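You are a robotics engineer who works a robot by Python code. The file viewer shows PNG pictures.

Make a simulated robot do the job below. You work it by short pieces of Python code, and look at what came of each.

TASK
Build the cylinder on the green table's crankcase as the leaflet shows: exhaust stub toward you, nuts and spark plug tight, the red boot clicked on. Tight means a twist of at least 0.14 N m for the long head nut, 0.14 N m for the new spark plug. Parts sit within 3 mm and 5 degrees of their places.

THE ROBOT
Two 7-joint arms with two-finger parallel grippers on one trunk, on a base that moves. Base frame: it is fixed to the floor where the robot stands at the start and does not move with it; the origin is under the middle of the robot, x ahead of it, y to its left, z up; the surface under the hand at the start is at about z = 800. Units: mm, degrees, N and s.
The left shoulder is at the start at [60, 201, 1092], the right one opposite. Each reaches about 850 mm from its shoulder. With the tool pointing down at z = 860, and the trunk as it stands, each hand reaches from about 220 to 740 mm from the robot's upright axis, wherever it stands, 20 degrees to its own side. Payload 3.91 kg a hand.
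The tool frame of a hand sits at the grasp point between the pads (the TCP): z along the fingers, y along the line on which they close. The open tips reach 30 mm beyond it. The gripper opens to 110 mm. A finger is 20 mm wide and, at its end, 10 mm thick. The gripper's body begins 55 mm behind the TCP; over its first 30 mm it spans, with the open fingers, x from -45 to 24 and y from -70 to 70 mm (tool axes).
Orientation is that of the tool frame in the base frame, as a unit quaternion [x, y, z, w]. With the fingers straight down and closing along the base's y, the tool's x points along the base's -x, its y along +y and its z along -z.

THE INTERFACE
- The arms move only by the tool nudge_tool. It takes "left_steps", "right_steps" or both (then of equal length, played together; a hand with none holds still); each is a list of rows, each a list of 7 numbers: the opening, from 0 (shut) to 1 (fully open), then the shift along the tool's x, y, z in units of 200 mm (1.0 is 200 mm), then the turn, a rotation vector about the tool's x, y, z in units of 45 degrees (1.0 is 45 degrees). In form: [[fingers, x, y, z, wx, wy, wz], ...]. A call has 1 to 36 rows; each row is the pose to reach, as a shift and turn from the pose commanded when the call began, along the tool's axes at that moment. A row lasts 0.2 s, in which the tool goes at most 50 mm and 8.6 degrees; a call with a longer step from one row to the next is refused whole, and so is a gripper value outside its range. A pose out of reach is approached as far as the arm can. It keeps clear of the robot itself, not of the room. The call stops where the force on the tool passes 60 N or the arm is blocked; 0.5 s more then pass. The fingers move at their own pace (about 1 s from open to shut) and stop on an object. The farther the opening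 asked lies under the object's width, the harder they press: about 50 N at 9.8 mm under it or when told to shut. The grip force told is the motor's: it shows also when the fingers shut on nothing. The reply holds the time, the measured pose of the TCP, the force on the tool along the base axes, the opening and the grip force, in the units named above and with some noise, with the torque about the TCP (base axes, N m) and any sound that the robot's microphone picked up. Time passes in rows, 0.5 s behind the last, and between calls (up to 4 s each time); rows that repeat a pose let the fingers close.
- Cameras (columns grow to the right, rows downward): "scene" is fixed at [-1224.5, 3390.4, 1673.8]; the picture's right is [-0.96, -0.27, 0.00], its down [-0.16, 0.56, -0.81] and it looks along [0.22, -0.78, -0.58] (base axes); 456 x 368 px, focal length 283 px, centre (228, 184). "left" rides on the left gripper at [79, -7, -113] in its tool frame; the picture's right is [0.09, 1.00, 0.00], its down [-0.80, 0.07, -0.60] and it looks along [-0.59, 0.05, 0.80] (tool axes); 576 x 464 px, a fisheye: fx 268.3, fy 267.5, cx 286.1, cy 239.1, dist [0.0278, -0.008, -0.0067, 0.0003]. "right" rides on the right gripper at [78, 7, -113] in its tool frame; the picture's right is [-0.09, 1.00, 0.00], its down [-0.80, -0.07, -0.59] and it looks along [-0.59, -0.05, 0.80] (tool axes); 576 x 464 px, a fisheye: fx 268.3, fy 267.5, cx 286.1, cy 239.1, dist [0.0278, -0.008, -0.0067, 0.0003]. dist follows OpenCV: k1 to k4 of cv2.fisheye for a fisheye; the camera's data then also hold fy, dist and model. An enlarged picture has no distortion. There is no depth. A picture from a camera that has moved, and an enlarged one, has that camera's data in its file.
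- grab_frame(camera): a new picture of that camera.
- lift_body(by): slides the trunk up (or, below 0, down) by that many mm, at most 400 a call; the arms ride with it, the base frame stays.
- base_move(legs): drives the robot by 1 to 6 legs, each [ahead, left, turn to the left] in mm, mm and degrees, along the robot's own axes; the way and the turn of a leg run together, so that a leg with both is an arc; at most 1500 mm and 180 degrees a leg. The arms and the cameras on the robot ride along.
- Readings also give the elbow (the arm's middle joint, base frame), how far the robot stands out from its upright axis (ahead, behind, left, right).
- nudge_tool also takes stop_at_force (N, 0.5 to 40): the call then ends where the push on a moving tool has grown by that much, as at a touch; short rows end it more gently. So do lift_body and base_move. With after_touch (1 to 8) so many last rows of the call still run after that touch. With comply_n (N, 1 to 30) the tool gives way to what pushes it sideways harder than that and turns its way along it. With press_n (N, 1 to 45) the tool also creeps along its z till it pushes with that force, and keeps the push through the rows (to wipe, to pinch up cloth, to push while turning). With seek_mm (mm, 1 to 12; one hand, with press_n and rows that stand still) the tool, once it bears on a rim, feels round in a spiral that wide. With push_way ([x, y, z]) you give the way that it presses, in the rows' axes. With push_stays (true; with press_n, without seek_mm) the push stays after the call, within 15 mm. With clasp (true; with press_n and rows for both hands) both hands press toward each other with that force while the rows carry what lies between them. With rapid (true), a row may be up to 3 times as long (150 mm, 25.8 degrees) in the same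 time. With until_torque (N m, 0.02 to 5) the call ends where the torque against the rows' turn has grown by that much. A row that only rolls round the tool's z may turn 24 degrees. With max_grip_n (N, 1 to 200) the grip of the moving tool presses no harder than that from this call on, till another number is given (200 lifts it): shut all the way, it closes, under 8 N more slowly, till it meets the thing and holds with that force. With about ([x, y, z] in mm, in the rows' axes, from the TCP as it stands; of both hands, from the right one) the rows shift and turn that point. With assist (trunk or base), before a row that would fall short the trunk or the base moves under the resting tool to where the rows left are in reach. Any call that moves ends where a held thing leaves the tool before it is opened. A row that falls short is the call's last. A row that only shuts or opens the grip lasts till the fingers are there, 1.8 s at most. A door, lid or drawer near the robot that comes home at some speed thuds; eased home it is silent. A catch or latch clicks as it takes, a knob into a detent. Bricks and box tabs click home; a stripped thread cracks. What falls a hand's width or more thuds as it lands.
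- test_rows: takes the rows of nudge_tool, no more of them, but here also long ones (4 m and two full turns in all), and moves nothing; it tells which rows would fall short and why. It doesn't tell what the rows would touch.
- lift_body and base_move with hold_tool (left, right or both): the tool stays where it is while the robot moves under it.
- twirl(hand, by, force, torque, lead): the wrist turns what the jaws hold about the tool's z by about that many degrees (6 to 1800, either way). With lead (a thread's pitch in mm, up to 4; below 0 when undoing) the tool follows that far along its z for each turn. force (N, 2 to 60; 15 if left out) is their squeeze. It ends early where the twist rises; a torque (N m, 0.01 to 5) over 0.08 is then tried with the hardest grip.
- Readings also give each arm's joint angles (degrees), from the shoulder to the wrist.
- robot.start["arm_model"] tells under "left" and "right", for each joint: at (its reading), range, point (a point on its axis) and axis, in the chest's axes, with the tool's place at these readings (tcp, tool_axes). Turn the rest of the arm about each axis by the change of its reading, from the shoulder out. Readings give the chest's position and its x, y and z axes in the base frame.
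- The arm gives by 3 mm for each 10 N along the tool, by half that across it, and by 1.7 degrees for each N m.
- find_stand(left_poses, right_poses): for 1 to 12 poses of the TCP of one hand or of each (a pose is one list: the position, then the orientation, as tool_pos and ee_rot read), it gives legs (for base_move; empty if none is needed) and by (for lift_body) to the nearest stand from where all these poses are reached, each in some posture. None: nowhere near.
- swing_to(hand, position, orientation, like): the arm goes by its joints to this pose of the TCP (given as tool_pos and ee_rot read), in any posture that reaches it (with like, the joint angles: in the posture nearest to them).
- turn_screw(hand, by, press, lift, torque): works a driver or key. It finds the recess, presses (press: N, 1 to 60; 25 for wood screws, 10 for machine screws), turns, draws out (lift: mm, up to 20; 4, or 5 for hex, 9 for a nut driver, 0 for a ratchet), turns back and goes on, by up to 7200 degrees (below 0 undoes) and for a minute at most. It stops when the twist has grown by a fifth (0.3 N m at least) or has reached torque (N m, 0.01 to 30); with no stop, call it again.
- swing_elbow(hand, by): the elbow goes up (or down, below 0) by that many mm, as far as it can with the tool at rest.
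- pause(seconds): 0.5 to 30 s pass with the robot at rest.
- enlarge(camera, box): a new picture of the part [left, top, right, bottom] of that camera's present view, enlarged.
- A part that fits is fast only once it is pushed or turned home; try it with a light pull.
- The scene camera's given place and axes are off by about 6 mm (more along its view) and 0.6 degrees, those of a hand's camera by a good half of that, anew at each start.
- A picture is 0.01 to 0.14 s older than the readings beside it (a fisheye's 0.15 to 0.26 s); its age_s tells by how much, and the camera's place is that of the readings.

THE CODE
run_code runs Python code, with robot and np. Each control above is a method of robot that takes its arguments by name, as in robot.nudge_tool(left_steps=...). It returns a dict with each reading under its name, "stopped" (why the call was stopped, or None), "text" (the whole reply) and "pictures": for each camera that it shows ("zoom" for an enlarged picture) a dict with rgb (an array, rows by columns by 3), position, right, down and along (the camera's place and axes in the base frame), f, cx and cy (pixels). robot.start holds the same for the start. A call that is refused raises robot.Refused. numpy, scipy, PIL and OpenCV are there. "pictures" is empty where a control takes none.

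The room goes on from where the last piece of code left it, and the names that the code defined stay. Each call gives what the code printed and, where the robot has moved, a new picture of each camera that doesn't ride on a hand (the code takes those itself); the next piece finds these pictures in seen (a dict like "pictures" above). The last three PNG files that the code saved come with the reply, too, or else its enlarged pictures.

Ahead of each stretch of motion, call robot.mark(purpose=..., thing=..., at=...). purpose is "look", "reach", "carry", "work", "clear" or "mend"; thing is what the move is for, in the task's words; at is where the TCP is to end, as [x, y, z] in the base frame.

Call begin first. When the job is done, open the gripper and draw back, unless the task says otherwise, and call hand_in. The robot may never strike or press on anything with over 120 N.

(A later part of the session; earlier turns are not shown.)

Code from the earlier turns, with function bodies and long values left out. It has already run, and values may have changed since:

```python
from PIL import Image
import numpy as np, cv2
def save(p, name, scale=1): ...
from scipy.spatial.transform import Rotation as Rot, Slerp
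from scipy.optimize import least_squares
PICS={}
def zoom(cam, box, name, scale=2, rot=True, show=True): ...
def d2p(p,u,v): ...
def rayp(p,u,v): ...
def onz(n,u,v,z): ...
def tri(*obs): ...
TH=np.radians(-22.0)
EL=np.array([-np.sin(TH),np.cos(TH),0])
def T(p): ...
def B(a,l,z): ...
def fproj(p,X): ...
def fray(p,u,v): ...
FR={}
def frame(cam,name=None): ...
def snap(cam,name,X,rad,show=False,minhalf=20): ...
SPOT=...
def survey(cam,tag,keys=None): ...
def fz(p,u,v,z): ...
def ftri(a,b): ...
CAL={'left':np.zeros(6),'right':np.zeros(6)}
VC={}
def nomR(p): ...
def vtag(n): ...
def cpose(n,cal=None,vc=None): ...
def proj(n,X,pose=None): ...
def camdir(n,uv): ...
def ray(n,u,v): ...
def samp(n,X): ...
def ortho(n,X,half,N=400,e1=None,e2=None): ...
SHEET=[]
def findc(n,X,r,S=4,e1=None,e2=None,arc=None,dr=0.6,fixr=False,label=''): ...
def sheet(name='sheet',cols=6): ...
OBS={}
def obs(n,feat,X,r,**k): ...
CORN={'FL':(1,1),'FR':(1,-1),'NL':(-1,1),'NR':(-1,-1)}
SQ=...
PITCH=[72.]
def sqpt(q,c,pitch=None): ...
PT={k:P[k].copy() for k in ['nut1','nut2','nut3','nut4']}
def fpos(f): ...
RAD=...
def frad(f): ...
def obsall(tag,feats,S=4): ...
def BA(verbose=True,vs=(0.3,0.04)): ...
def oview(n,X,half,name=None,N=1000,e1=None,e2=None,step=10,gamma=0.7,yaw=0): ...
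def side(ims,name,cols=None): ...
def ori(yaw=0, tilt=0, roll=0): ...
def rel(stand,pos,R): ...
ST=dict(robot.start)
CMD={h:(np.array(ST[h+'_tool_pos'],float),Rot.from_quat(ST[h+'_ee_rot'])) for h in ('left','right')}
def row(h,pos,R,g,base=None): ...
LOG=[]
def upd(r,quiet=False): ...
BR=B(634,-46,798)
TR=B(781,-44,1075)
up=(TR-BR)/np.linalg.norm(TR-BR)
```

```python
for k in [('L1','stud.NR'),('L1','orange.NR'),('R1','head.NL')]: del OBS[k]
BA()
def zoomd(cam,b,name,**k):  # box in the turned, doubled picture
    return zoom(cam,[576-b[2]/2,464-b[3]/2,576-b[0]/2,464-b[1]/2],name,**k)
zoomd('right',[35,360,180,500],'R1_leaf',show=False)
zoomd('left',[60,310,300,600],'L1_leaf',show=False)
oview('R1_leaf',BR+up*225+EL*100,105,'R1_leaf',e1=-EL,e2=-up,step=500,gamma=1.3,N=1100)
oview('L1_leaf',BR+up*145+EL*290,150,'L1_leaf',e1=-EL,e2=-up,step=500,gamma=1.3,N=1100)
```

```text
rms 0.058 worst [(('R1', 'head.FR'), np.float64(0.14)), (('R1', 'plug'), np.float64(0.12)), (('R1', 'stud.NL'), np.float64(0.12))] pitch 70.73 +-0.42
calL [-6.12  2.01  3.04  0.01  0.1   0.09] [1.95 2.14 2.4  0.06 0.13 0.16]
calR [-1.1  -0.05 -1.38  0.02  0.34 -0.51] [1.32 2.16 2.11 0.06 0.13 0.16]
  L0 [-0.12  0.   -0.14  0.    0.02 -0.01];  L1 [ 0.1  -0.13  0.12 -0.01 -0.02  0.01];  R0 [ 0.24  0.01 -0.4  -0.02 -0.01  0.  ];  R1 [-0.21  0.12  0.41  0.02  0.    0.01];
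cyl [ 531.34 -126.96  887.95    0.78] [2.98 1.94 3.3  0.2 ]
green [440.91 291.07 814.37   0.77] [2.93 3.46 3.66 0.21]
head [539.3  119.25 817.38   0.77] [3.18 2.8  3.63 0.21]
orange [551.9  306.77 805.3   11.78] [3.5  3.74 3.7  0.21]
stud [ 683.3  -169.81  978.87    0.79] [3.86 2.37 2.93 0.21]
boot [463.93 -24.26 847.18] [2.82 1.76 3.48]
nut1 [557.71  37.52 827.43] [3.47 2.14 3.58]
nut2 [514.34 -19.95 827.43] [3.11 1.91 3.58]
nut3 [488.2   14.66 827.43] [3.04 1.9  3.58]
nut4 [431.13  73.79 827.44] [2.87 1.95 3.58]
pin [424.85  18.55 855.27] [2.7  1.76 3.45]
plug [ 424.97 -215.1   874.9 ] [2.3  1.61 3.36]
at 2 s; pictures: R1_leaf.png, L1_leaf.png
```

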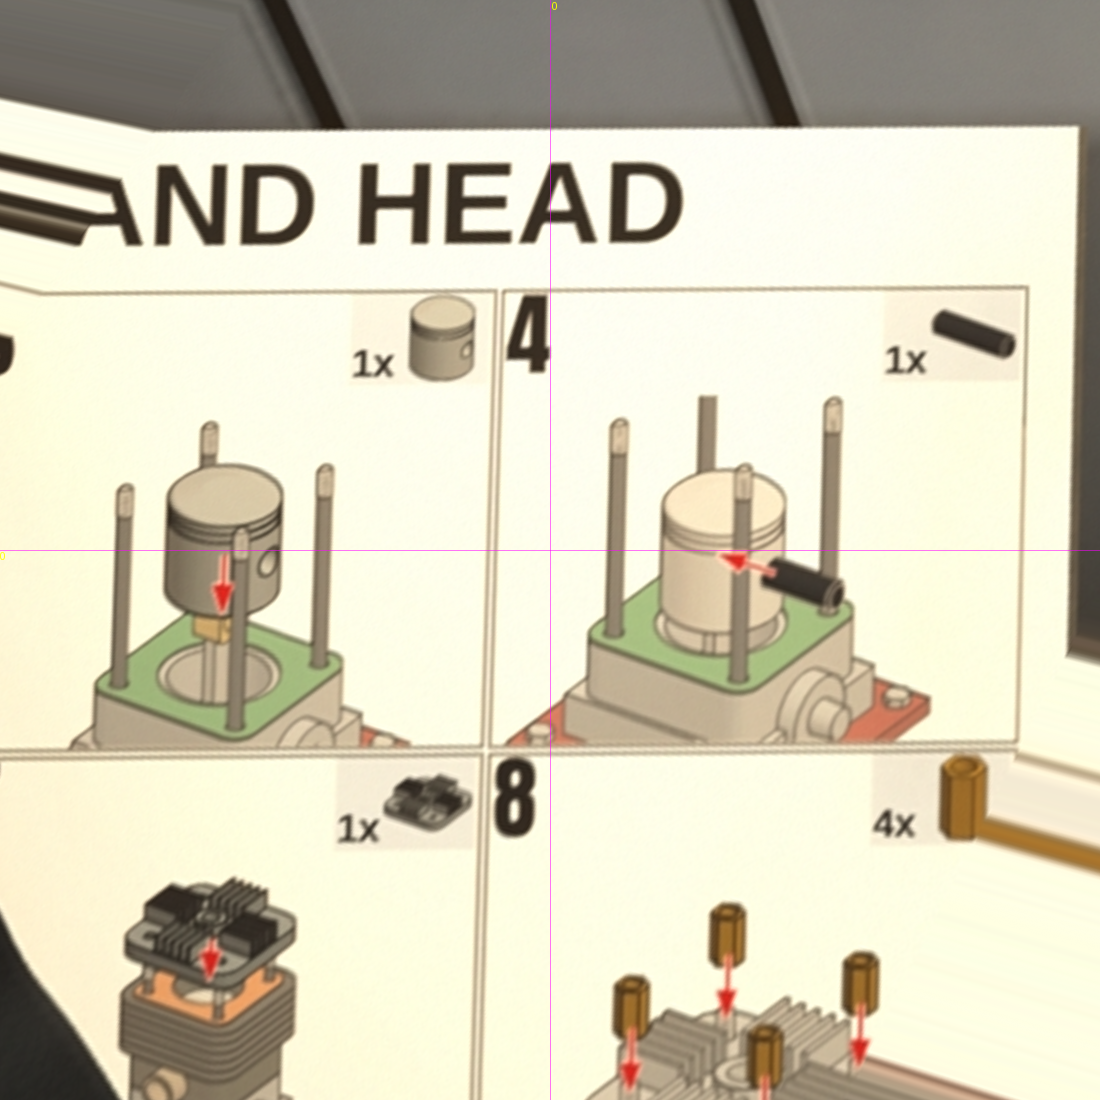

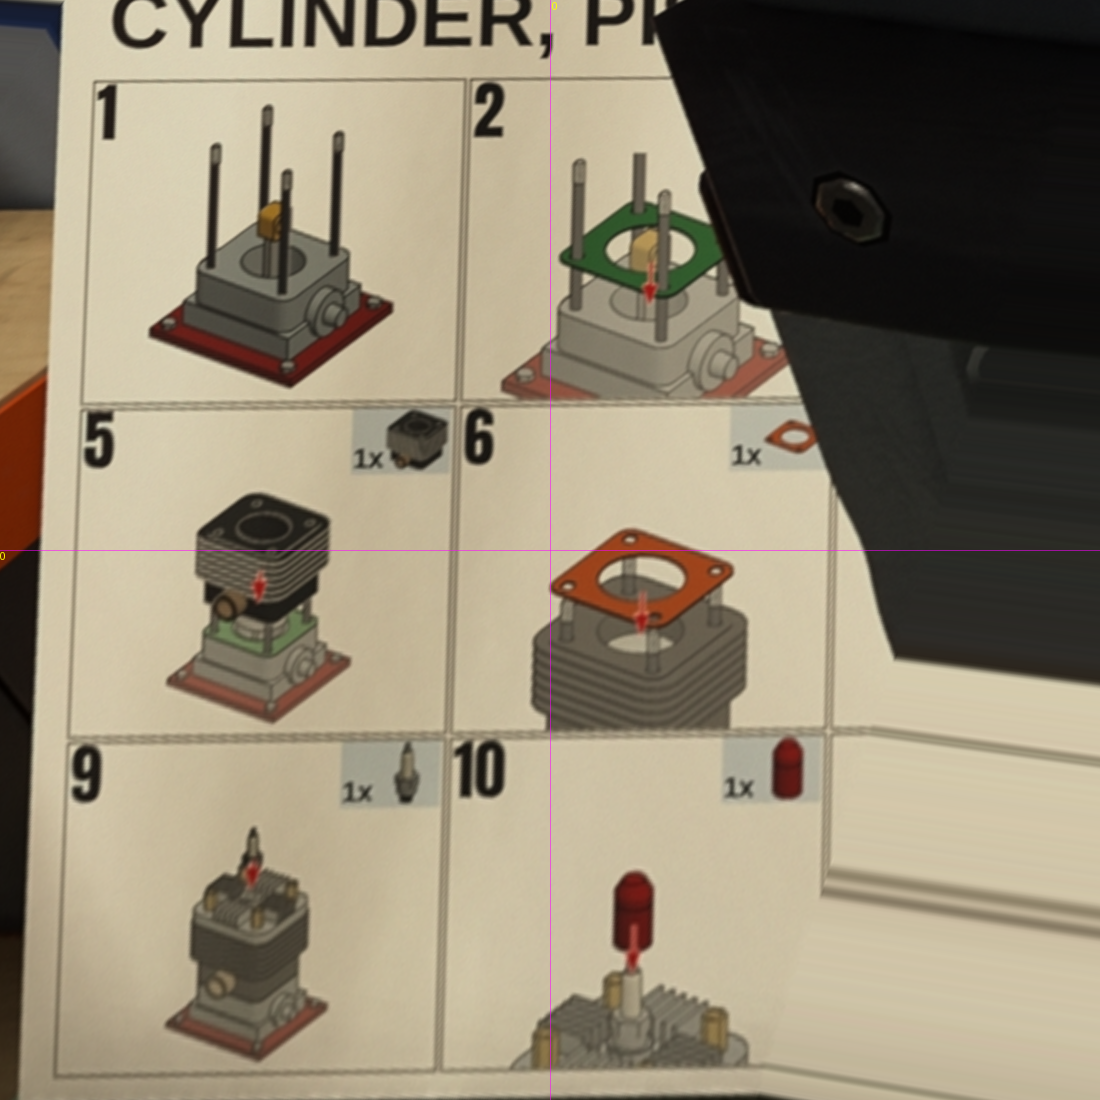

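```python
for n in ['L0_cyl','L1_cyl','R0_cyl','R1_cyl']: p=PICS[n]; print(n,p['position'],p['right']*100,p['along']*100)
MS={'left':[],'right':[]}
def addmount(h,p,st):
    Rt=Rot.from_quat(st[h+'_ee_rot']); MS[h].append((Rt.inv().apply(p['position']-np.array(st[h+'_tool_pos'])),Rt.inv()*Rot.from_matrix(nomR(p))))
for h,c in (('left','L'),('right','R')):
    addmount(h,PICS[c+'0_cyl'],robot.start); addmount(h,PICS[c+'1_cyl'],ST)
    for m in MS[h]: print(h,m[0],np.degrees(m[1].as_rotvec()))
def meas(h): return np.array(ST[h+'_tool_pos'],float),Rot.from_quat(ST[h+'_ee_rot'])
GR={'left':1.,'right':1.}
def path(h,wps,v=46,w=8.0,blend=40,base=None,ease=True,nmin=1):
    # wps: (pos,R,opening mm or None); corners are rounded, speed eased
    p0,R0=base or CMD[h]; ps=[p0];Rs=[R0];gs=[GR[h]]
    for p,R,g in wps: ps.append(np.array(p,float));Rs.append(R if R is not None else Rs[-1]);gs.append(gs[-1] if g is None else g/110)
    seg=[max(np.linalg.norm(ps[i+1]-ps[i])/v,np.degrees((Rs[i].inv()*Rs[i+1]).magnitude())/w,1e-3) for i in range(len(wps))]
    s=np.r_[0,np.cumsum(seg)]; sl=Slerp(s,Rot.concatenate(Rs)); ps=np.array(ps)
    lin=lambda t: np.array([np.interp(t,s,ps[:,k]) for k in range(3)])
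    def at(t):
        for i in range(1,len(s)-1):
            b=min(blend/v,seg[i-1]/2,seg[i]/2)
            if abs(t-s[i])<b:
                u=(t-s[i]+b)/2/b; return (1-u)**2*lin(s[i]-b)+2*u*(1-u)*ps[i]+u*u*lin(s[i]+b)
        return lin(t)
    n=nmin
    while True:
        k=np.arange(n); sp=np.minimum(1,np.minimum((k+1)/2.5,(n-k)/3.5)) if ease else np.ones(n)
        if sp.sum()>=s[-1]: break
        n+=1
    ts=np.minimum(np.cumsum(sp)/sp.sum()*s[-1],s[-1])
    return [(at(t),sl(t),float(np.clip(np.interp(t,s,gs),0,1))) for t in ts]
def brief(r,hs):
    print('t',r['time_s'],'stopped:',r['stopped'])
    for h in hs:
        print(' ',h,'T',T(r[h+'_tool_pos']),'ypr',ypr(Rot.from_quat(r[h+'_ee_rot'])),'F',T(r[h+'_force']),'M',T(r[h+'_moment']),'w',r[h+'_grip_width'],'gf',r[h+'_finger_force'])
    ex=[l for l in r['text'].split('\n') if not l.startswith(('left_','right_','time_s','trunk tr','robot x','stands','chest'))]
    if ex: print('  >>',ex)
def ypr(R):
    M=Rot.from_euler('z',-np.degrees(TH),degrees=True)*R*Rot.from_matrix(np.diag([-1,1,-1.])).inv()
    e=M.as_euler('ZYX',degrees=True); return np.array([e[0],-e[1],e[2]])
def play(paths,test=False,**kw):
    n=max(len(p) for p in paths.values()); args={}
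    for h,p in paths.items():
        p=p+[p[-1]]*(n-len(p)); args[h+'_steps']=[row(h,*q) for q in p]
    if test: print(n,'rows:',robot.test_rows(**args)['text']); return
    r=upd(robot.nudge_tool(**args,**kw),True)
    for h,p in paths.items():
        GR[h]=p[-1][2]
        CMD[h]=meas(h) if (r['stopped'] or 'press_n' in kw or 'comply_n' in kw) else p[-1][:2]
    brief(r,paths); return r
def mark(purpose,thing,at): robot.mark(purpose=purpose,thing=thing,at=[round(float(x),1) for x in at])
CMD={h:meas(h) for h in CMD}
tgt=B(441,296,895)
pth=path('left',[(B(450,250,990),ori(0),None),(tgt,ori(0.7),None)],blend=80)
play({'left':pth},test=True)
mark('reach','green base gasket',tgt)
r=play({'left':pth}); print(T(r['left_elbow']),r['left_joint angles'],r['pictures'].keys())
survey('left','L2'); addmount('left',FR['left'],ST); frame('left','fl')
survey('right','R2'); addmount('right',FR['right'],ST); print(FR['right']['position'],FR['right']['along']*100)
```

```text
L0_cyl [ 294.3   46.1 1248. ] [-8.79 99.61  0.08] [ 59.21   5.29 -80.4 ]
L1_cyl [ 374.8 -204.  1248. ] [49.61 86.82  0.13] [ 51.55 -29.33 -80.52]
R0_cyl [ 280.8 -256.6 1319.4] [ 9.12 99.58  0.03] [ 59.26  -5.41 -80.37]
R1_cyl [ 192.2 -445.7 1318.4] [64.21 76.66  0.07] [ 45.58 -38.11 -80.43]
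left [  79.44   -7.04 -113.64] [-29.55 -27.06  81.95]
left [  79.44   -7.16 -113.54] [-29.54 -26.89  81.86]
right [  79.01    5.94 -113.6 ] [-27.63 -30.2   91.56]
right [  77.4     6.59 -111.7 ] [-27.62 -30.1   91.51]
12 rows: every row is in reach
t 5.3 stopped: None
  left T [440.42 297.77 894.7 ] ypr [ 0.57 -0.11 -0.02] F [0.13 0.48 0.1 ] M [0.02 0.04 0.02] w 110.0 gf 0.0
  >> ["left joints allow a turn about the tool's z of: [180.0, -270.0]"]
[ 336.11  262.31 1390.6 ] [13.8, 14.3, -33.9, 133.9, -16.9, 20.4, -17.4] dict_keys([])
[ 191.  -444.6 1320.1] [ 45.56 -38.19 -80.41]
at 5 s; pictures: scene, fl.png
```

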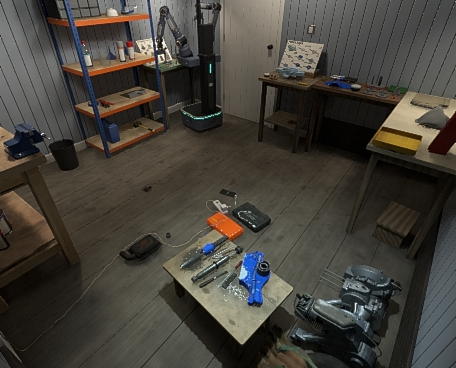

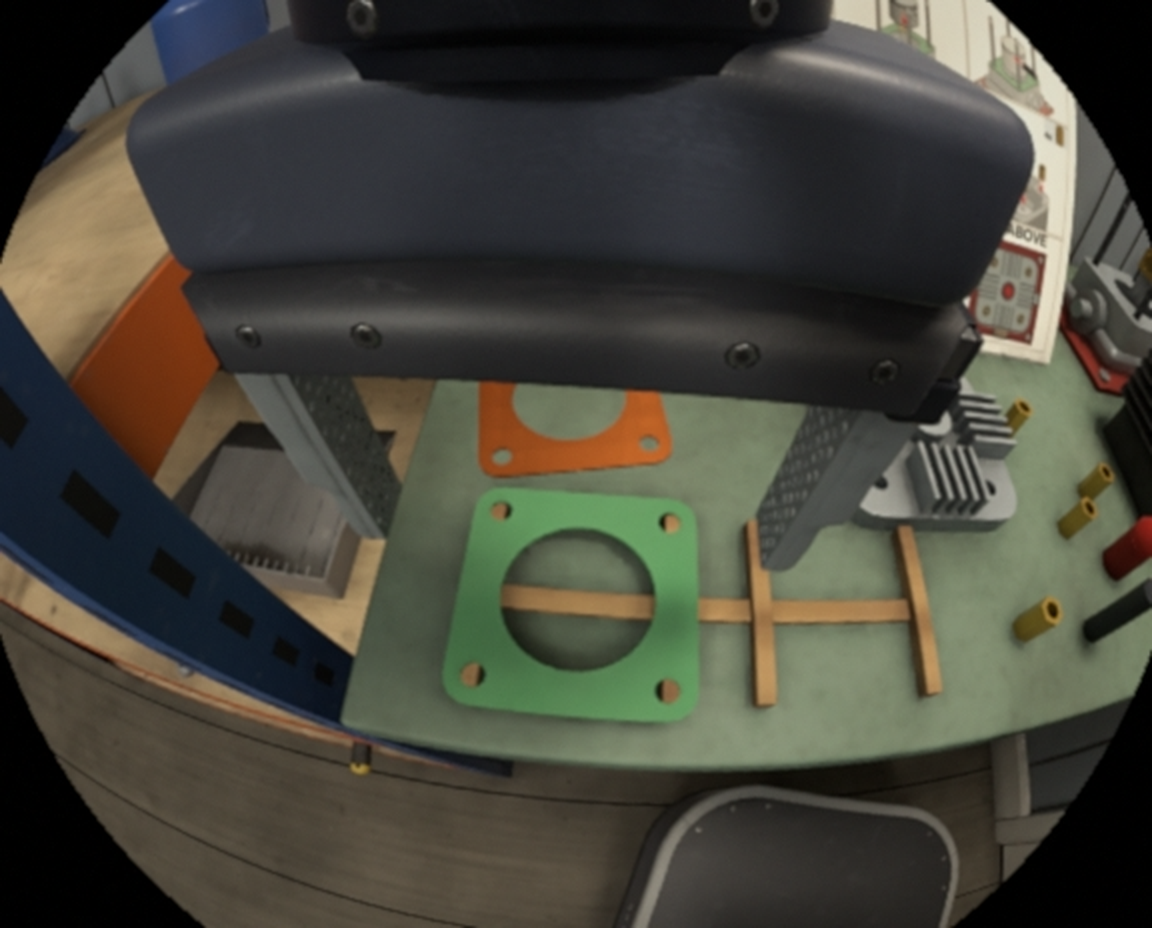

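```python
obsall('L2','green.FL green.FR green.NL green.NR orange.NL orange.NR nut1 nut2 nut3 nut4',S=5)
obsall('R2','stud.NL cyl.FL cyl.FR cyl.NL cyl.NR nut1 nut2 nut3 nut4 pin boot plug',S=4)
sheet('s1')
TOOLR={}
for h,c in (('left','L'),('right','R')):
    for i,st in enumerate([robot.start,LOG[0],LOG[1]]): TOOLR[c+str(i)]=[(np.array(st[h+'_tool_pos']),Rot.from_quat(st[h+'_ee_rot']))]
NOM0={'left':np.array([79,-7,-113.]),'right':np.array([78,7,-113.])}
NOM={}
def updnom():
    for h in MS:
        n=len(MS[h]); m=np.mean([x[0] for x in MS[h]],0); w=n/0.5
        NOM[h]=(np.clip((m*w+NOM0[h]*12)/(w+12),NOM0[h]-.5,NOM0[h]+.5),Rot.concatenate([x[1] for x in MS[h]]).mean())
updnom()
def anypic(v): return next(n for n in PICS if vtag(n)==v)
def toolof(v,n=None):
    p=PICS[n or anypic(v)]; c=VC.get(v,np.zeros(6)); t,Rm=NOM[p['cam']]
    Rt=Rot.from_rotvec(np.radians(c[3:]))*Rot.from_matrix(nomR(p))*Rm.inv()
    return p['position']+c[:3]-Rt.apply(t),Rt
EXTRA=[]
def BA(verbose=True,vs=(0.5,0.07),only=None):
    updnom()
    views=sorted({v for v,f in OBS}); feats={f for v,f in OBS}
    sq=sorted({f.split('.')[0] for f in feats if '.' in f}); pts=sorted(f for f in feats if '.' not in f)
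    x0=np.r_[CAL['left'],CAL['right'],PITCH,np.concatenate([VC.get(v,np.zeros(6)) for v in views]),np.concatenate([SQ[s] for s in sq]),np.concatenate([PT[p] for p in pts])]
    def put(x):
        CAL['left']=x[:6].copy();CAL['right']=x[6:12].copy();PITCH[0]=x[12];i=13
        for v in views: VC[v]=x[i:i+6].copy(); i+=6
        for s in sq: SQ[s]=x[i:i+4].copy(); i+=4
        for p in pts: PT[p]=x[i:i+3].copy(); i+=3
    keys=list(OBS); pn={v:OBS[(v,f)][0] for v,f in keys}; nv=len(views)
    P0=np.array([PICS[pn[v]]['position'] for v in views]); R0=Rot.from_matrix([nomR(PICS[pn[v]]) for v in views]); hs=[PICS[pn[v]]['cam'] for v in views]
    vi=[views.index(v) for v,f in keys]; U=np.array([OBS[k][1] for k in keys])
    ti=[i for i,v in enumerate(views) for t in TOOLR.get(v,[])]; TP=np.array([t[0] for v in views for t in TOOLR.get(v,[])]); TQ=Rot.concatenate([t[1] for v in views for t in TOOLR.get(v,[])])
    Nt=np.array([NOM[h][0] for h in hs]); NR=Rot.concatenate([NOM[h][1] for h in hs])
    def res(x,only=False):
        put(x); V=x[13:13+6*nv].reshape(nv,6); C=np.array([CAL[h] for h in hs]); Rv=Rot.from_rotvec(np.radians(V[:,3:]))*R0
        O=P0+R0.apply(C[:,:3])+V[:,:3]; Rc=(Rv*Rot.from_rotvec(np.radians(C[:,3:]))).as_matrix(); fp={f:fpos(f) for f in feats}
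        D=np.einsum('ni,nij->nj',np.array([fp[f] for v,f in keys])-O[vi],Rc[vi]); dist=np.linalg.norm(D,axis=1,keepdims=True); E=np.cross(D,U)
        if only: return E
        r=[(E/np.hypot(dist*1.2e-4,0.04)).ravel()]
        for c in CAL.values(): r+=[c[:3]/3,c[3:]/0.3]
        Rt=Rv*NR.inv(); Pt=P0+V[:,:3]-Rt.apply(Nt)
        r+=[V[:,:3].ravel()/vs[0],V[:,3:].ravel()/vs[1],(Pt[ti]-TP).ravel()/vs[0],np.degrees((Rt[ti]*TQ.inv()).as_rotvec()).ravel()/0.08]
        r.append(np.array([PT['nut%d'%i][2]-PT['nut1'][2] for i in (2,3,4)])/0.05)
        for f in EXTRA: r.append(np.atleast_1d(f()))
        r.append((x[13+6*nv:]-x0[13+6*nv:])/100)
        return np.concatenate(r)
    s=least_squares(res,x0,loss='soft_l1',f_scale=2.5,x_scale='jac',max_nfev=25); E=np.linalg.norm(res(s.x,True),axis=1)
    sd=np.sqrt(np.diag(np.linalg.inv(s.jac.T@s.jac)))
    print('rms %.3f worst'%np.sqrt((E**2).mean()),[(keys[i],round(float(E[i]),2)) for i in np.argsort(-E)[:3]],'pitch %.2f +-%.2f'%(PITCH[0],sd[12]))
    if verbose:
        print('calL',CAL['left'],sd[:6]); print('calR',CAL['right'],sd[6:12]); i=13+6*nv
        print('view corr rms',np.sqrt(np.mean([VC[v]**2 for v in views],0)))
        for q in sq:
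            if not only or q in only: print(q,SQ[q],sd[i:i+4])
            i+=4
        for p in pts:
            if not only or p in only: print(p,T(PT[p]),sd[i:i+3])
            i+=3
BA()
for v in VC: print(v,VC[v])
for h,v in (('left','L2'),('right','R2')):
    tp,Rt=toolof(v); ims=[]
    for s in (1,-1):
        X=tp+Rt.apply([0,s*ST[h+'_grip_width']/2,15]); snap(h,f'{v}_f{s}',X,28)
        ims.append(oview(f'{v}_f{s}',X,25,N=600,e1=Rt.apply([1,0,0]),e2=Rt.apply([0,0,1]),step=5,gamma=.6))
    side(ims,'fing_'+h)
```

```text
rms 0.050 worst [(('R1', 'head.FR'), 0.15), (('R0', 'head.NL'), 0.12), (('R1', 'head.NR'), 0.11)] pitch 71.23 +-0.10
calL [-2.37  2.61  3.71 -0.01  0.15 -0.12] [0.92 1.52 1.93 0.04 0.07 0.08]
calR [ 0.71  1.38 -0.61  0.02  0.37 -0.67] [0.82 1.5  1.87 0.04 0.07 0.08]
view corr rms [0.82 0.41 0.6  0.02 0.03 0.03]
cyl [ 533.59 -124.4   885.19    0.99] [0.91 1.   2.33 0.1 ]
green [441.13 296.19 810.55   0.98] [1.12 1.13 2.36 0.1 ]
head [540.81 123.5  813.79   0.98] [1.03 1.11 2.36 0.1 ]
orange [552.85 312.35 801.42  12.  ] [1.22 1.26 2.37 0.1 ]
stud [ 686.73 -166.9   976.87    0.98] [1.07 1.2  2.31 0.1 ]
boot [465.37 -21.24 844.02] [0.87 0.94 2.35]
nut1 [559.6   41.23 824.02] [0.99 1.09 2.36]
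nut2 [516.18 -16.77 824.02] [0.93 1.01 2.36]
nut3 [489.71  18.01 824.01] [0.91 0.99 2.36]
nut4 [432.03  77.36 824.02] [0.89 0.97 2.35]
pin [425.86  21.74 852.11] [0.85 0.92 2.35]
plug [ 426.76 -213.54  872.12] [0.82 0.84 2.34]
L0 [ 0.18  0.14 -0.6   0.01  0.05 -0.01]
R0 [ 0.32  0.27 -0.42 -0.01  0.    0.05]
L1 [-0.17 -0.47 -0.   -0.01 -0.02  0.01]
R1 [-0.79  0.36  1.2  -0.03  0.    0.03]
L2 [ 0.29  0.67 -0.17 -0.01 -0.02  0.01]
R2 [ 1.78 -0.3  -0.4   0.03 -0.03 -0.05]
at 5 s; pictures: s1.png, fing_left.png, fing_right.png
```

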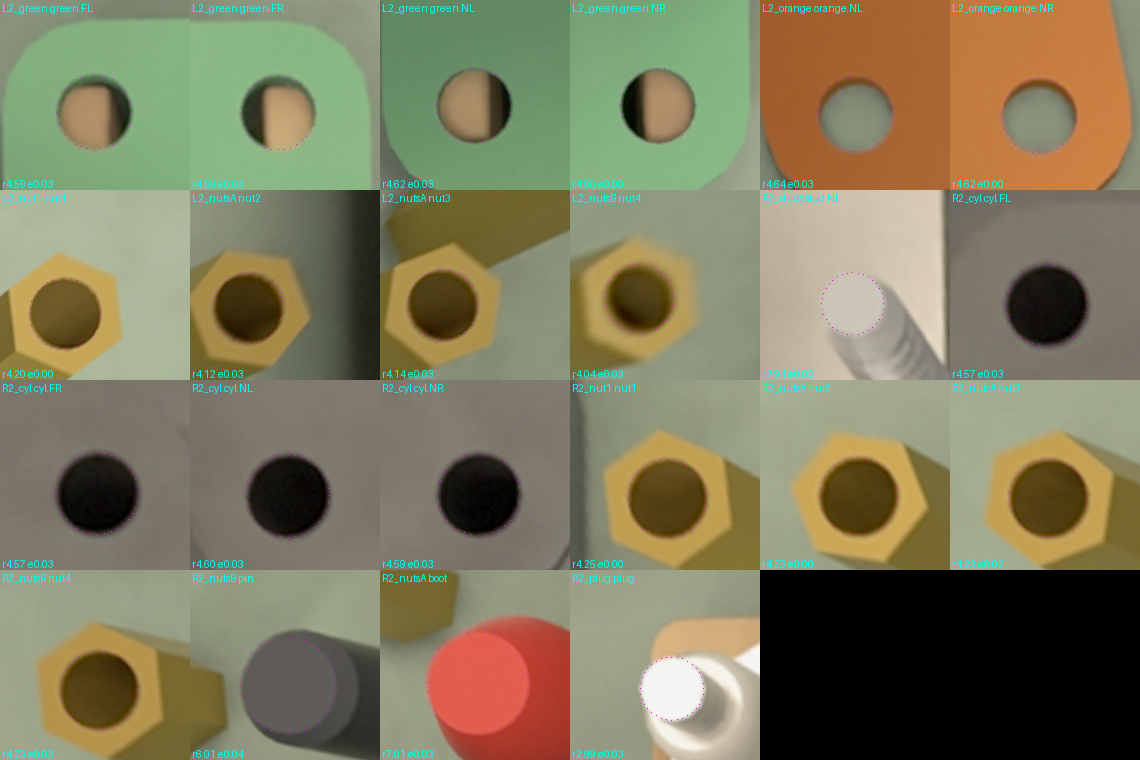

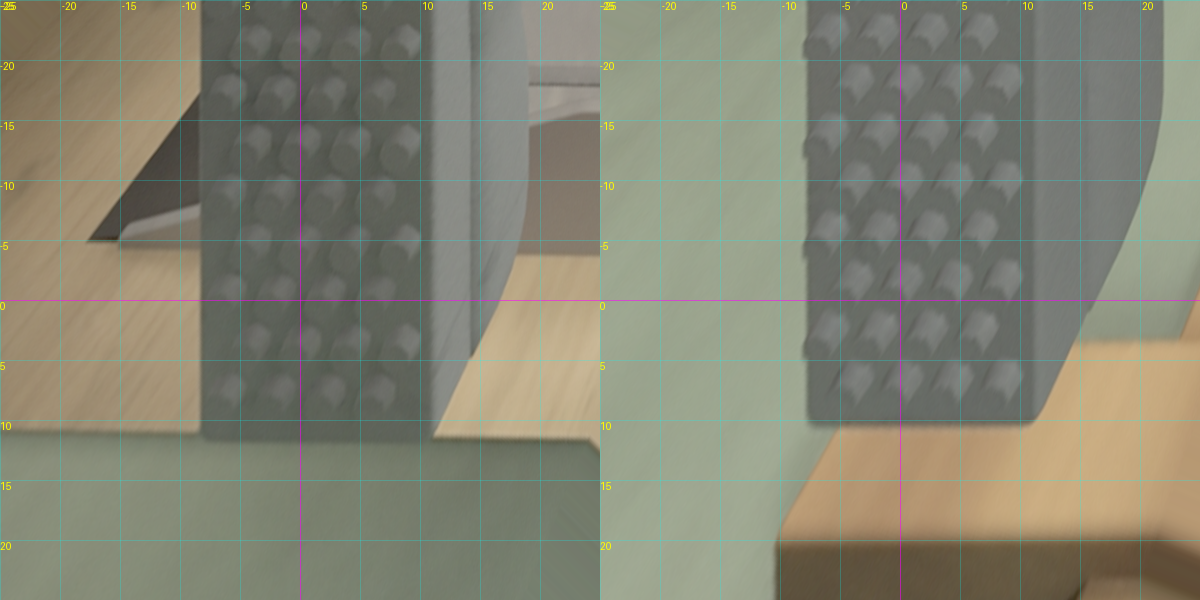

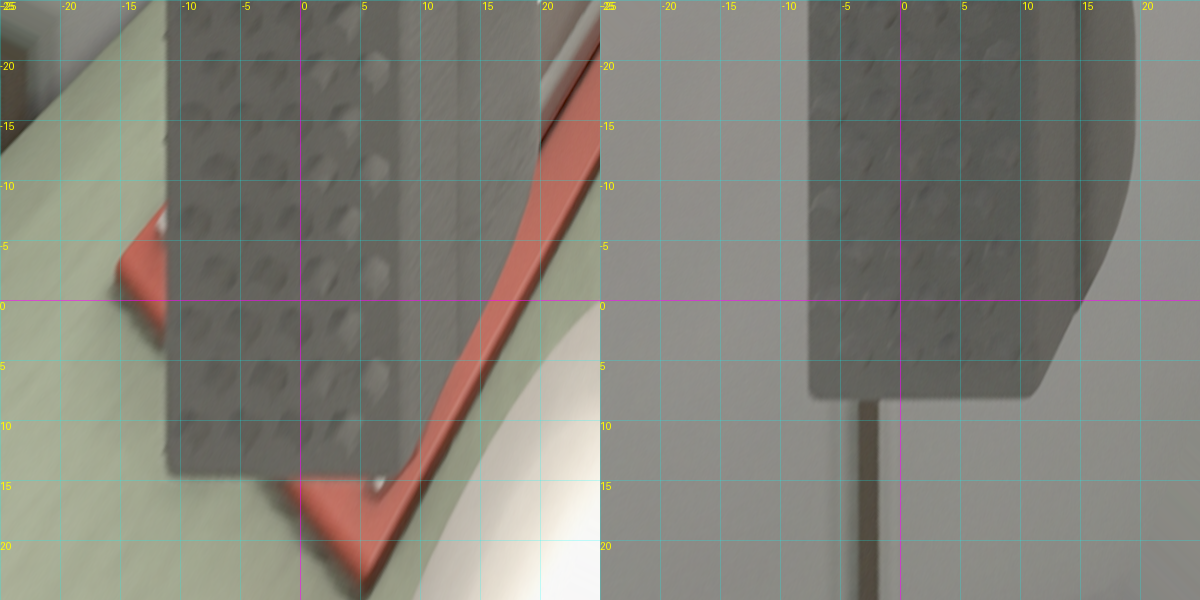

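```python
FO=[]  # (hand, side, opening, direction in camera axes of the far tip corner)
def addfing(n,v,s,w,x,z):
    tp,Rt=toolof(v); FO.append((PICS[n]['cam'],s,w,camdir(n,proj(n,tp+Rt.apply([x,s*w/2,z])))))
addfing('L2_f1','L2',1,ST['left_grip_width'],-8.33,26.8); addfing('L2_f-1','L2',-1,ST['left_grip_width'],-7.75,25.4)
addfing('R2_f1','R2',1,ST['right_grip_width'],-11.17,29.75); addfing('R2_f-1','R2',-1,ST['right_grip_width'],-7.67,23.25)
FG=np.array([0.3,30,10.])
def camtool(h):
    t,Rm=NOM[h]; c=CAL[h]; return t+Rm.apply(c[:3]),Rm*Rot.from_rotvec(np.radians(c[3:]))
def fingres():
    # pad offset, tip length and half width are solved linearly inside
    A=[];b=[];ct={h:camtool(h) for h in CAL}; ct={h:(o,Rc.as_matrix()) for h,(o,Rc) in ct.items()}
    for h,s,w,u in FO:
        o,Rc=ct[h]; d=Rc@u; M=(np.eye(3)-np.outer(d,d))/0.1
        A.append(M@np.array([[0,0,-1],[s,0,0],[0,1,0.]])); b.append(M@(o-np.array([0,s*w/2,0])))
    W=np.diag([1/.3,1/.4,1/.2]); A=np.vstack(A+[W]); b=np.concatenate(b+[W@[.3,30,10]])
    FG[:]=np.linalg.lstsq(A,b,rcond=None)[0]; return A@FG-b
EXTRA[:]=[fingres]
del OBS[('L2','nut4')]
BA(); print(FG, fingres()); print(camtool('left')[0],camtool('right')[0])
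tp,Rt=toolof('L2'); print(T(tp),ypr(Rt))
g=fpos('green.C')
side([oview('L2_green',g+B(0,-55,0),25,N=600,step=5),oview('L0_green',g+B(0,-55,0),25,N=600,step=5)],'o1')
print(T(cpose('L2_green')[0]),T(cpose('L0_green')[0]))
```

```text
rms 0.049 worst [(('R1', 'head.FR'), 0.14), (('R0', 'head.NL'), 0.12), (('R1', 'nut2'), 0.11)] pitch 71.13 +-0.06
calL [-2.09  1.97  6.22 -0.02  0.08 -0.03] [0.15 0.33 0.83 0.04 0.04 0.04]
calR [ 2.09 -0.25  1.43  0.02  0.32 -0.57] [0.16 0.32 0.82 0.04 0.04 0.04]
view corr rms [0.87 0.36 0.62 0.03 0.03 0.04]
cyl [ 533.72 -123.81  883.22    0.88] [0.52 0.21 0.91 0.04]
green [442.16 296.38 808.65   0.87] [0.53 0.34 0.94 0.04]
head [541.39 123.73 811.91   0.87] [0.54 0.26 0.95 0.05]
orange [553.77 312.31 799.55  11.9 ] [0.58 0.36 0.95 0.05]
stud [ 686.57 -166.53  974.78    0.88] [0.6  0.26 0.87 0.05]
boot [465.78 -20.68 842.11] [0.48 0.25 0.93]
nut1 [560.    41.55 822.13] [0.53 0.27 0.94]
nut2 [516.54 -16.29 822.13] [0.5  0.26 0.94]
nut3 [490.16  18.49 822.12] [0.49 0.25 0.94]
nut4 [432.64  77.83 822.15] [0.48 0.24 0.94]
pin [426.41  22.32 850.18] [0.47 0.24 0.93]
plug [ 426.88 -212.63  870.15] [0.45 0.3  0.92]
[ 0.52 29.93  9.93] [-0.35 -0.27 -0.08  0.08  0.05  0.07 -0.89  0.35 -0.66  0.98  0.26  0.72  0.72 -0.18 -0.35]
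[  73.64   -8.76 -109.45] [  77.45    8.78 -111.62]
[440.83 297.45 895.74] [ 0.57 -0.05 -0.1 ]
[ 367.37  288.13 1005.25] [ 261.58  153.7  1243.49]
at 5 s; pictures: o1.png
```

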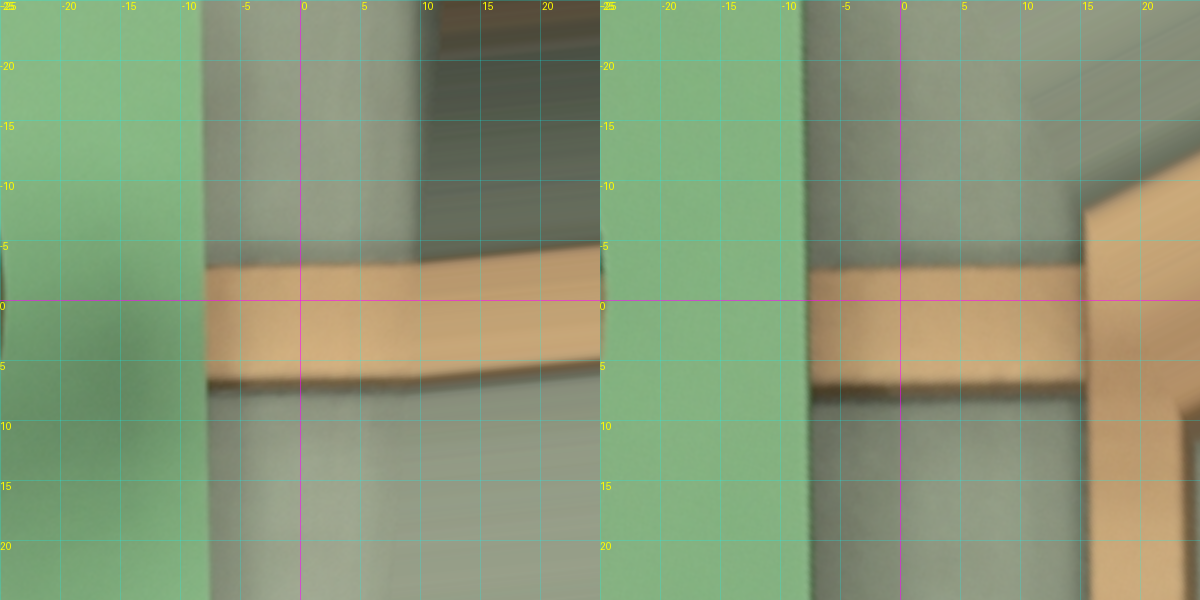

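```python
VN=[2]
def look(h,keys=()):
    VN[0]+=1; v=h[0].upper()+str(VN[0]); frame(h); addmount(h,FR[h],ST); TOOLR[v]=[meas(h)]
    for k in keys: snap(h,f'{v}_{k}',*SPOT[k])
    return v
CMD['left']=toolof('L2')
q=SQ['green']; G=B(q[0],q[1],q[2]-3.8+30); Rg=ori(q[3])
mark('reach','green base gasket',G)
pth=path('left',[(G,Rg,105)],v=25); pth+= [(G,Rg,0.)]
r=play({'left':pth},max_grip_n=20)
v=look('left',['green']); obsall(v,'green.FL green.FR green.NL green.NR',S=3); sheet('s1'); frame('left','fl'); print(v)
```

```text
t 8.8 stopped: None
  left T [440.69 296.58 834.5 ] ypr [ 1.38 -0.    0.  ] F [-0.3  -0.34  0.2 ] M [-0.03  0.02  0.  ] w 93.2 gf 18.9
  >> ["left joints allow a turn about the tool's z of: [210.0, -280.0]"]
L3
at 9 s; pictures: scene, s1.png, fl.png
```

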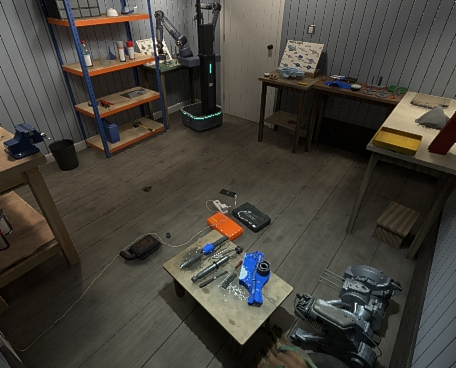

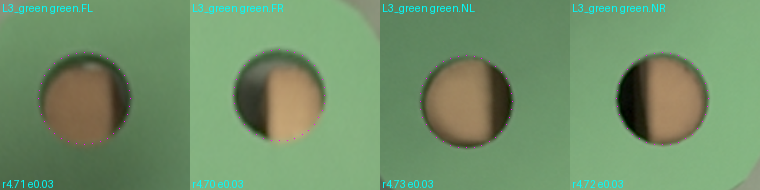

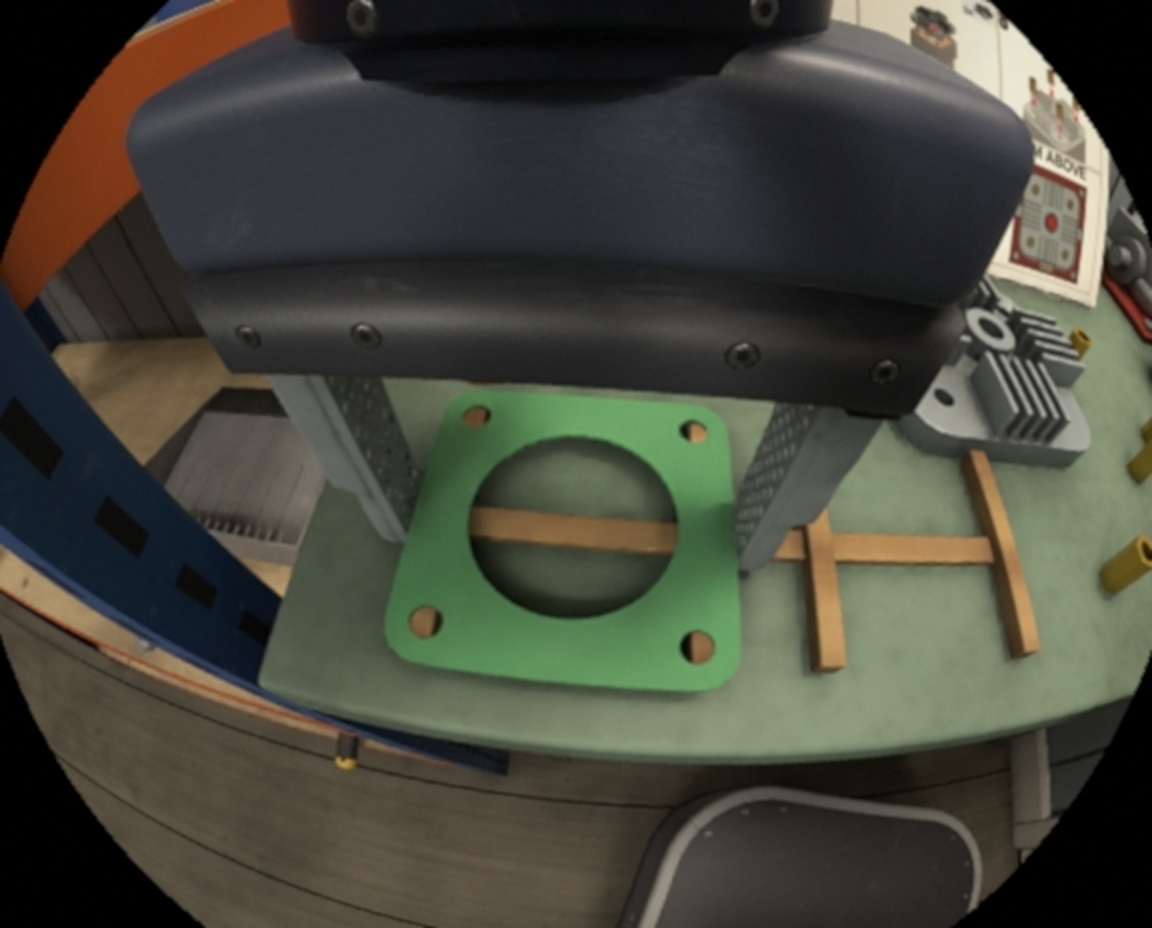

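```python
def pnp(dirs,pts,h,x0):
    o,Rc=camtool(h); U=Rc.apply(np.array(dirs)); pts=np.array(pts)
    f=lambda x: np.cross(x[:3]+Rot.from_rotvec(x[3:]).apply(pts)-o,U).ravel()
    s=least_squares(f,np.r_[x0[0],x0[1].as_rotvec()]); return (s.x[:3],Rot.from_rotvec(s.x[3:])),np.abs(s.fun).max()
def mul(a,b): return a[0]+a[1].apply(b[0]),a[1]*b[1]
def inv(a): return -a[1].inv().apply(a[0]),a[1].inv()
RTAB=Rot.from_euler('z',TH)
def sqpose(q): return B(*q[:3]),RTAB*Rot.from_euler('z',q[3],degrees=True)
def show(p): return 'ALz %s  rot(A,L,z) %s'%(T(p[0]),np.degrees((RTAB.inv()*p[1]).as_rotvec()))
def cpts(): return {c:np.array([u,w,0])*PITCH[0]/2 for c,(u,w) in CORN.items()}
def heldsq(h,v,H,r,cs='FL FR NL NR',S=3):
    for it in range(2):
        W=mul(toolof(v),H); dirs=[];pts=[]; n0=len(SHEET)
        for c in cs.split():
            X=W[0]+W[1].apply(cpts()[c]); n=f'{v}_h{c}'
            if it==0: snap(h,n,X,14,minhalf=28)
            Y,rr,e=findc(n,X,r,S=S if it==0 else 1.5,e1=W[1].apply([0,-1,0]),e2=W[1].apply([-1,0,0])); dirs.append(camdir(n,proj(n,Y))); pts.append(cpts()[c])
        H,e=pnp(dirs,pts,h,H)
        if it==0: del SHEET[n0:]
    print('held: err %.2f'%e,H[0]); return H
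H0=mul(inv(toolof('L3')),sqpose(SQ['green']))
HG,e=pnp([OBS.pop(('L3','green.'+c))[1] for c in CORN],list(cpts().values()),'left',H0); print(HG[0],e,show(mul(toolof('L3'),HG)))
q=SQ['stud'].copy(); q[2]+=9
tp,Rt=mul(sqpose(q),inv(HG)); print(T(tp),ypr(Rt))
CMD['left']=toolof('L3')
pth=path('left',[(CMD['left'][0]+[0,0,70],None,None),(B(540,-110,1040),None,None),(tp+[0,0,28],Rt,None),(tp,Rt,None)],blend=70)
play({'left':pth},test=True)
mark('carry','green base gasket',tp-[0,0,85])
r=play({'left':pth})
v=look('left',['cyl','plug','head','nut1','nutsA','nutsB','deck','pist']); frame('left','fl')
obsall(v,'cyl.FL cyl.FR cyl.NL cyl.NR head.NR head.FR nut1 plug',S=3)
HG=heldsq('left',v,HG,4.72); sheet('s1'); print(v)
```

```text
[-0.99  0.12 24.68] 0.012074077751478285 ALz [441.2  296.97 809.74]  rot(A,L,z) [-0.08  0.31  1.09]
[ 685.51 -166.68 1008.45] [1.14 0.16 0.03]
18 rows: every row is in reach
t 13.5 stopped: None
  left T [ 684.04 -169.6  1007.5 ] ypr [0.8  0.43 0.2 ] F [ 0.21 -0.24 -0.8 ] M [ 0.05  0.   -0.02] w 93.2 gf 19.2
  >> ["left joints allow a turn about the tool's z of: [230.0, -150.0]"]
Traceback (most recent call last):
  File "code8", line 33, in findc
    im=ortho(n,X,half,N,e1,e2); sg=0.25/res
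  File "code8", line 28, in ortho
    return samp(n,np.array(X,float)+g[None,:,None]*e1+g[:,None,None]*e2)
  File "code8", line 23, in samp
    uv=proj(n,X).astype(np.float32)-0.5
       ~~~~^^^^^
  File "code8", line 16, in proj
    p=PICS[n]; o,Rm=pose or cpose(n); d=(np.asarray(X,float)-o)@Rm
      ~~~~^^^
KeyError: 'L4_cyl'
at 13 s; pictures: scene, fl.png
```

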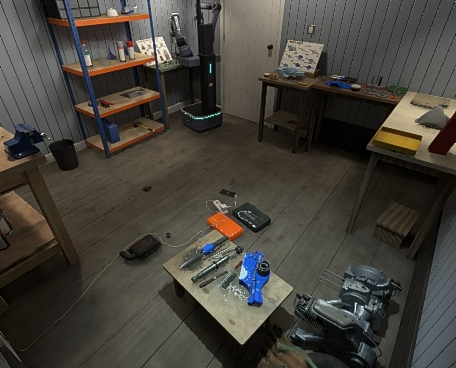

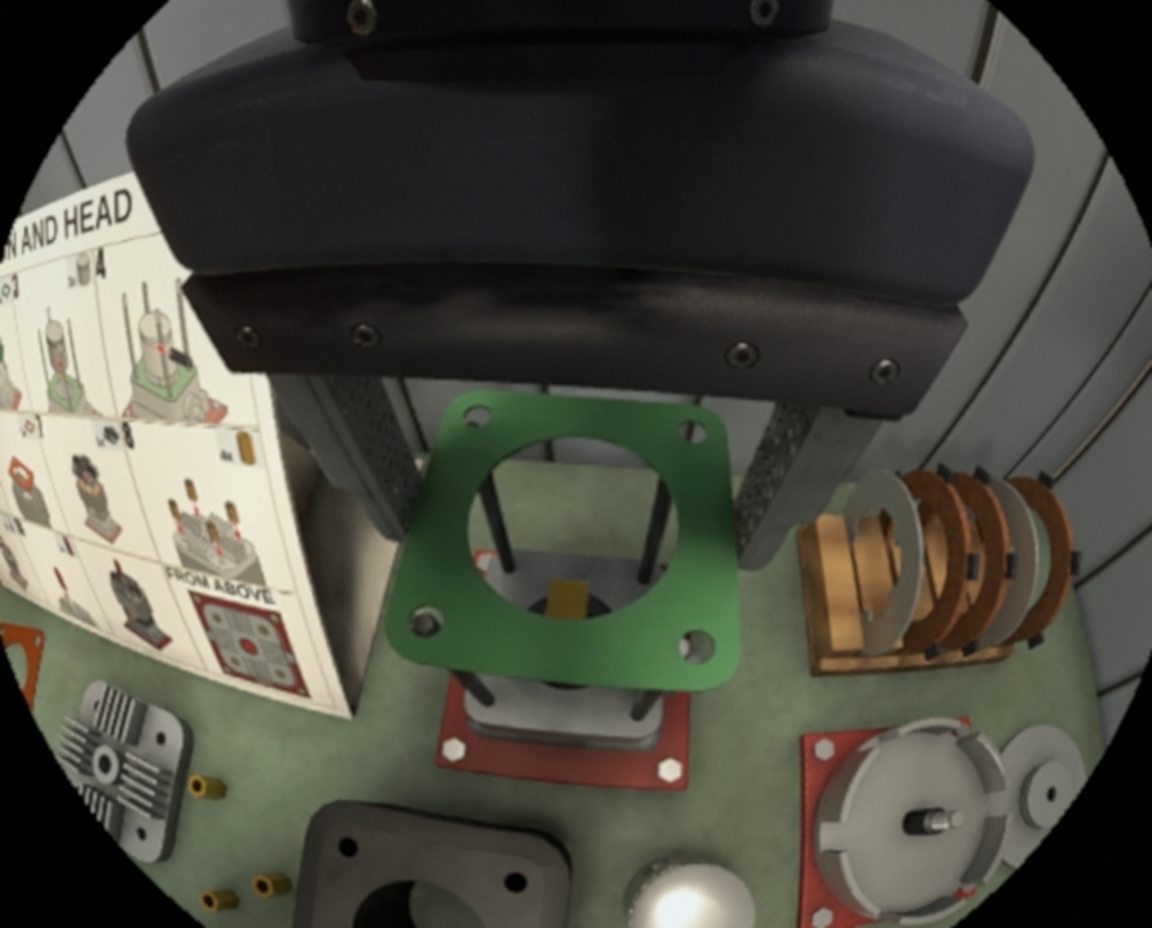

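```python
def obsf(v,feats,S=3,maxe=0.09,**k):
    h='left' if v[0]=='L' else 'right'
    for f in feats.split():
        n=f'{v}_{f}'
        try:
            if n not in PICS and snap(h,n,fpos(f),frad(f)+9,minhalf=24) is None: print('out of view',f); continue
        except robot.Refused as e: print(f,e); continue
        Y,rr,e=obs(n,f,fpos(f),frad(f),S=S,**k)
        if e>maxe or abs(rr-frad(f))>0.2: print('dropped',f,round(rr,2),round(e,2)); del OBS[(v,f)]
SHEET.clear()
obsf(v,'cyl.FL cyl.FR head.NR head.FR nut1 nut2 nut3')
HG=heldsq('left',v,HG,4.72); sheet('s1'); BA(only=['stud'])
tp,Rt=toolof(v); print(T(tp),ypr(Rt)); print('gasket',show(mul((tp,Rt),HG))); print('studs',SQ['stud'])
side([oview(f'{v}_h{c}',fpos('stud.'+c),10,N=400,step=3) for c in ('NL','NR')],'o1')
```

```text
held: err 0.06 [-1.31 -0.04 25.41]
rms 0.048 worst [(('R1', 'head.FR'), 0.14), (('R1', 'nut2'), 0.12), (('R0', 'head.NL'), 0.11)] pitch 71.09 +-0.05
calL [-2.29  2.13  5.97 -0.03  0.11 -0.06] [0.14 0.32 0.84 0.04 0.04 0.04]
calR [ 2.07 -0.24  1.19  0.02  0.33 -0.58] [0.16 0.33 0.83 0.04 0.04 0.04]
view corr rms [0.82 0.68 0.57 0.03 0.03 0.05]
stud [ 686.34 -166.26  975.1     0.9 ] [0.56 0.23 0.86 0.05]
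[ 683.56 -170.14 1007.92] [0.9  0.44 0.15]
gasket ALz [ 685.07 -170.1   982.52]  rot(A,L,z) [ 0.36 -0.88  0.8 ]
studs [ 686.34 -166.26  975.1     0.9 ]
at 13 s; pictures: s1.png, o1.png
```

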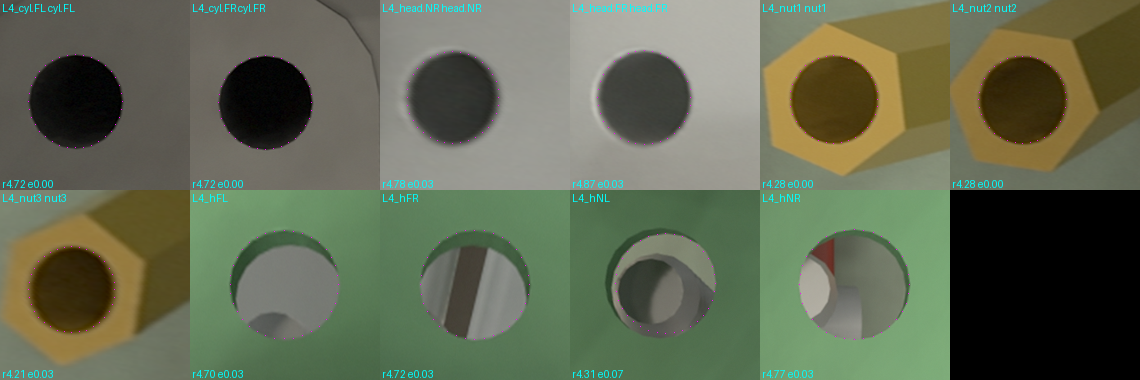

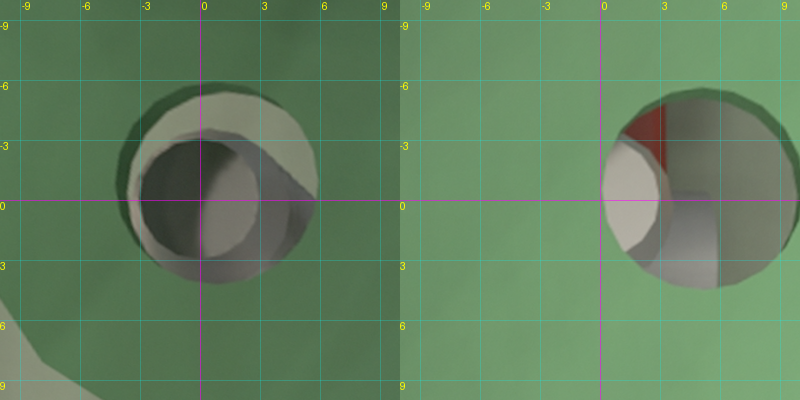

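```python
def heldsq(h,v,H,r,cs='FL FR NL NR',S=3,dr=0.3):
    for it in range(2):
        W=mul(toolof(v),H); dirs=[];pts=[]; n0=len(SHEET)
        for c in cs.split():
            X=W[0]+W[1].apply(cpts()[c]); n=f'{v}_h{c}'
            if n not in PICS: snap(h,n,X,14,minhalf=28)
            Y,rr,e=findc(n,X,r,S=S if it==0 else 1.5,e1=W[1].apply([0,-1,0]),e2=W[1].apply([-1,0,0]),dr=dr); dirs.append(camdir(n,proj(n,Y))); pts.append(cpts()[c])
        H,e=pnp(dirs,pts,h,H)
        if it==0: del SHEET[n0:]
    print('held: err %.2f'%e,H[0]); return H
def look(h,keys=()):
    VN[0]+=1; v=h[0].upper()+str(VN[0]); p=dict(frame(h)); p.update(cam=h,s=2,rot=True); PICS[v+'_full']=p; addmount(h,FR[h],ST); TOOLR[v]=[meas(h)]
    for k in keys: snap(h,f'{v}_{k}',*SPOT[k])
    return v
HG=heldsq('left',v,HG,4.72); SHEET.clear()
print(show(mul(toolof(v),HG)))
snap('left','L4_rack',B(735,-400,880),90)
q=SQ['stud'].copy(); q[2]+=4
tp,Rt=mul(sqpose(q),inv(HG)); print(T(tp),ypr(Rt))
CMD['left']=toolof(v)
r=play({'left':path('left',[(tp,Rt,None)],v=10)})
v=look('left'); obsf(v,'cyl.FL cyl.FR head.FR nut1 nut2 stud.NL stud.NR'); HG=heldsq('left',v,HG,4.72); sheet('s1'); BA(False)
tp,Rt=toolof(v); print(T(tp),ypr(Rt)); print('gasket',show(mul((tp,Rt),HG))); print('studs',SQ['stud'])
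```

```text
held: err 0.08 [-0.87 -0.05 24.79]
ALz [ 684.62 -170.12  983.14]  rot(A,L,z) [ 0.23 -0.84  0.84]
[ 685.64 -166.19 1003.89] [ 0.96 -0.4  -0.07]
t 14.1 stopped: None
  left T [ 684.88 -164.73 1003.5 ] ypr [ 0.91 -0.23 -0.04] F [-0.26  0.65 -0.2 ] M [ 0.01 -0.01  0.02] w 93.2 gf 19.1
  >> ["left joints allow a turn about the tool's z of: [230.0, -150.0]"]
dropped stud.NL 2.79 0.14
held: err 0.09 [-0.9  -0.07 24.9 ]
rms 0.049 worst [(('R1', 'head.FR'), 0.15), (('R1', 'nut2'), 0.12), (('R1', 'nut3'), 0.11)] pitch 71.07 +-0.05
[ 684.97 -165.98 1005.42] [ 0.9  -0.32  0.26]
gasket ALz [ 685.73 -165.93  980.51]  rot(A,L,z) [ 0.36 -0.2   0.87]
studs [ 686.24 -165.96  975.08    0.93]
at 14 s; pictures: scene, s1.png
```

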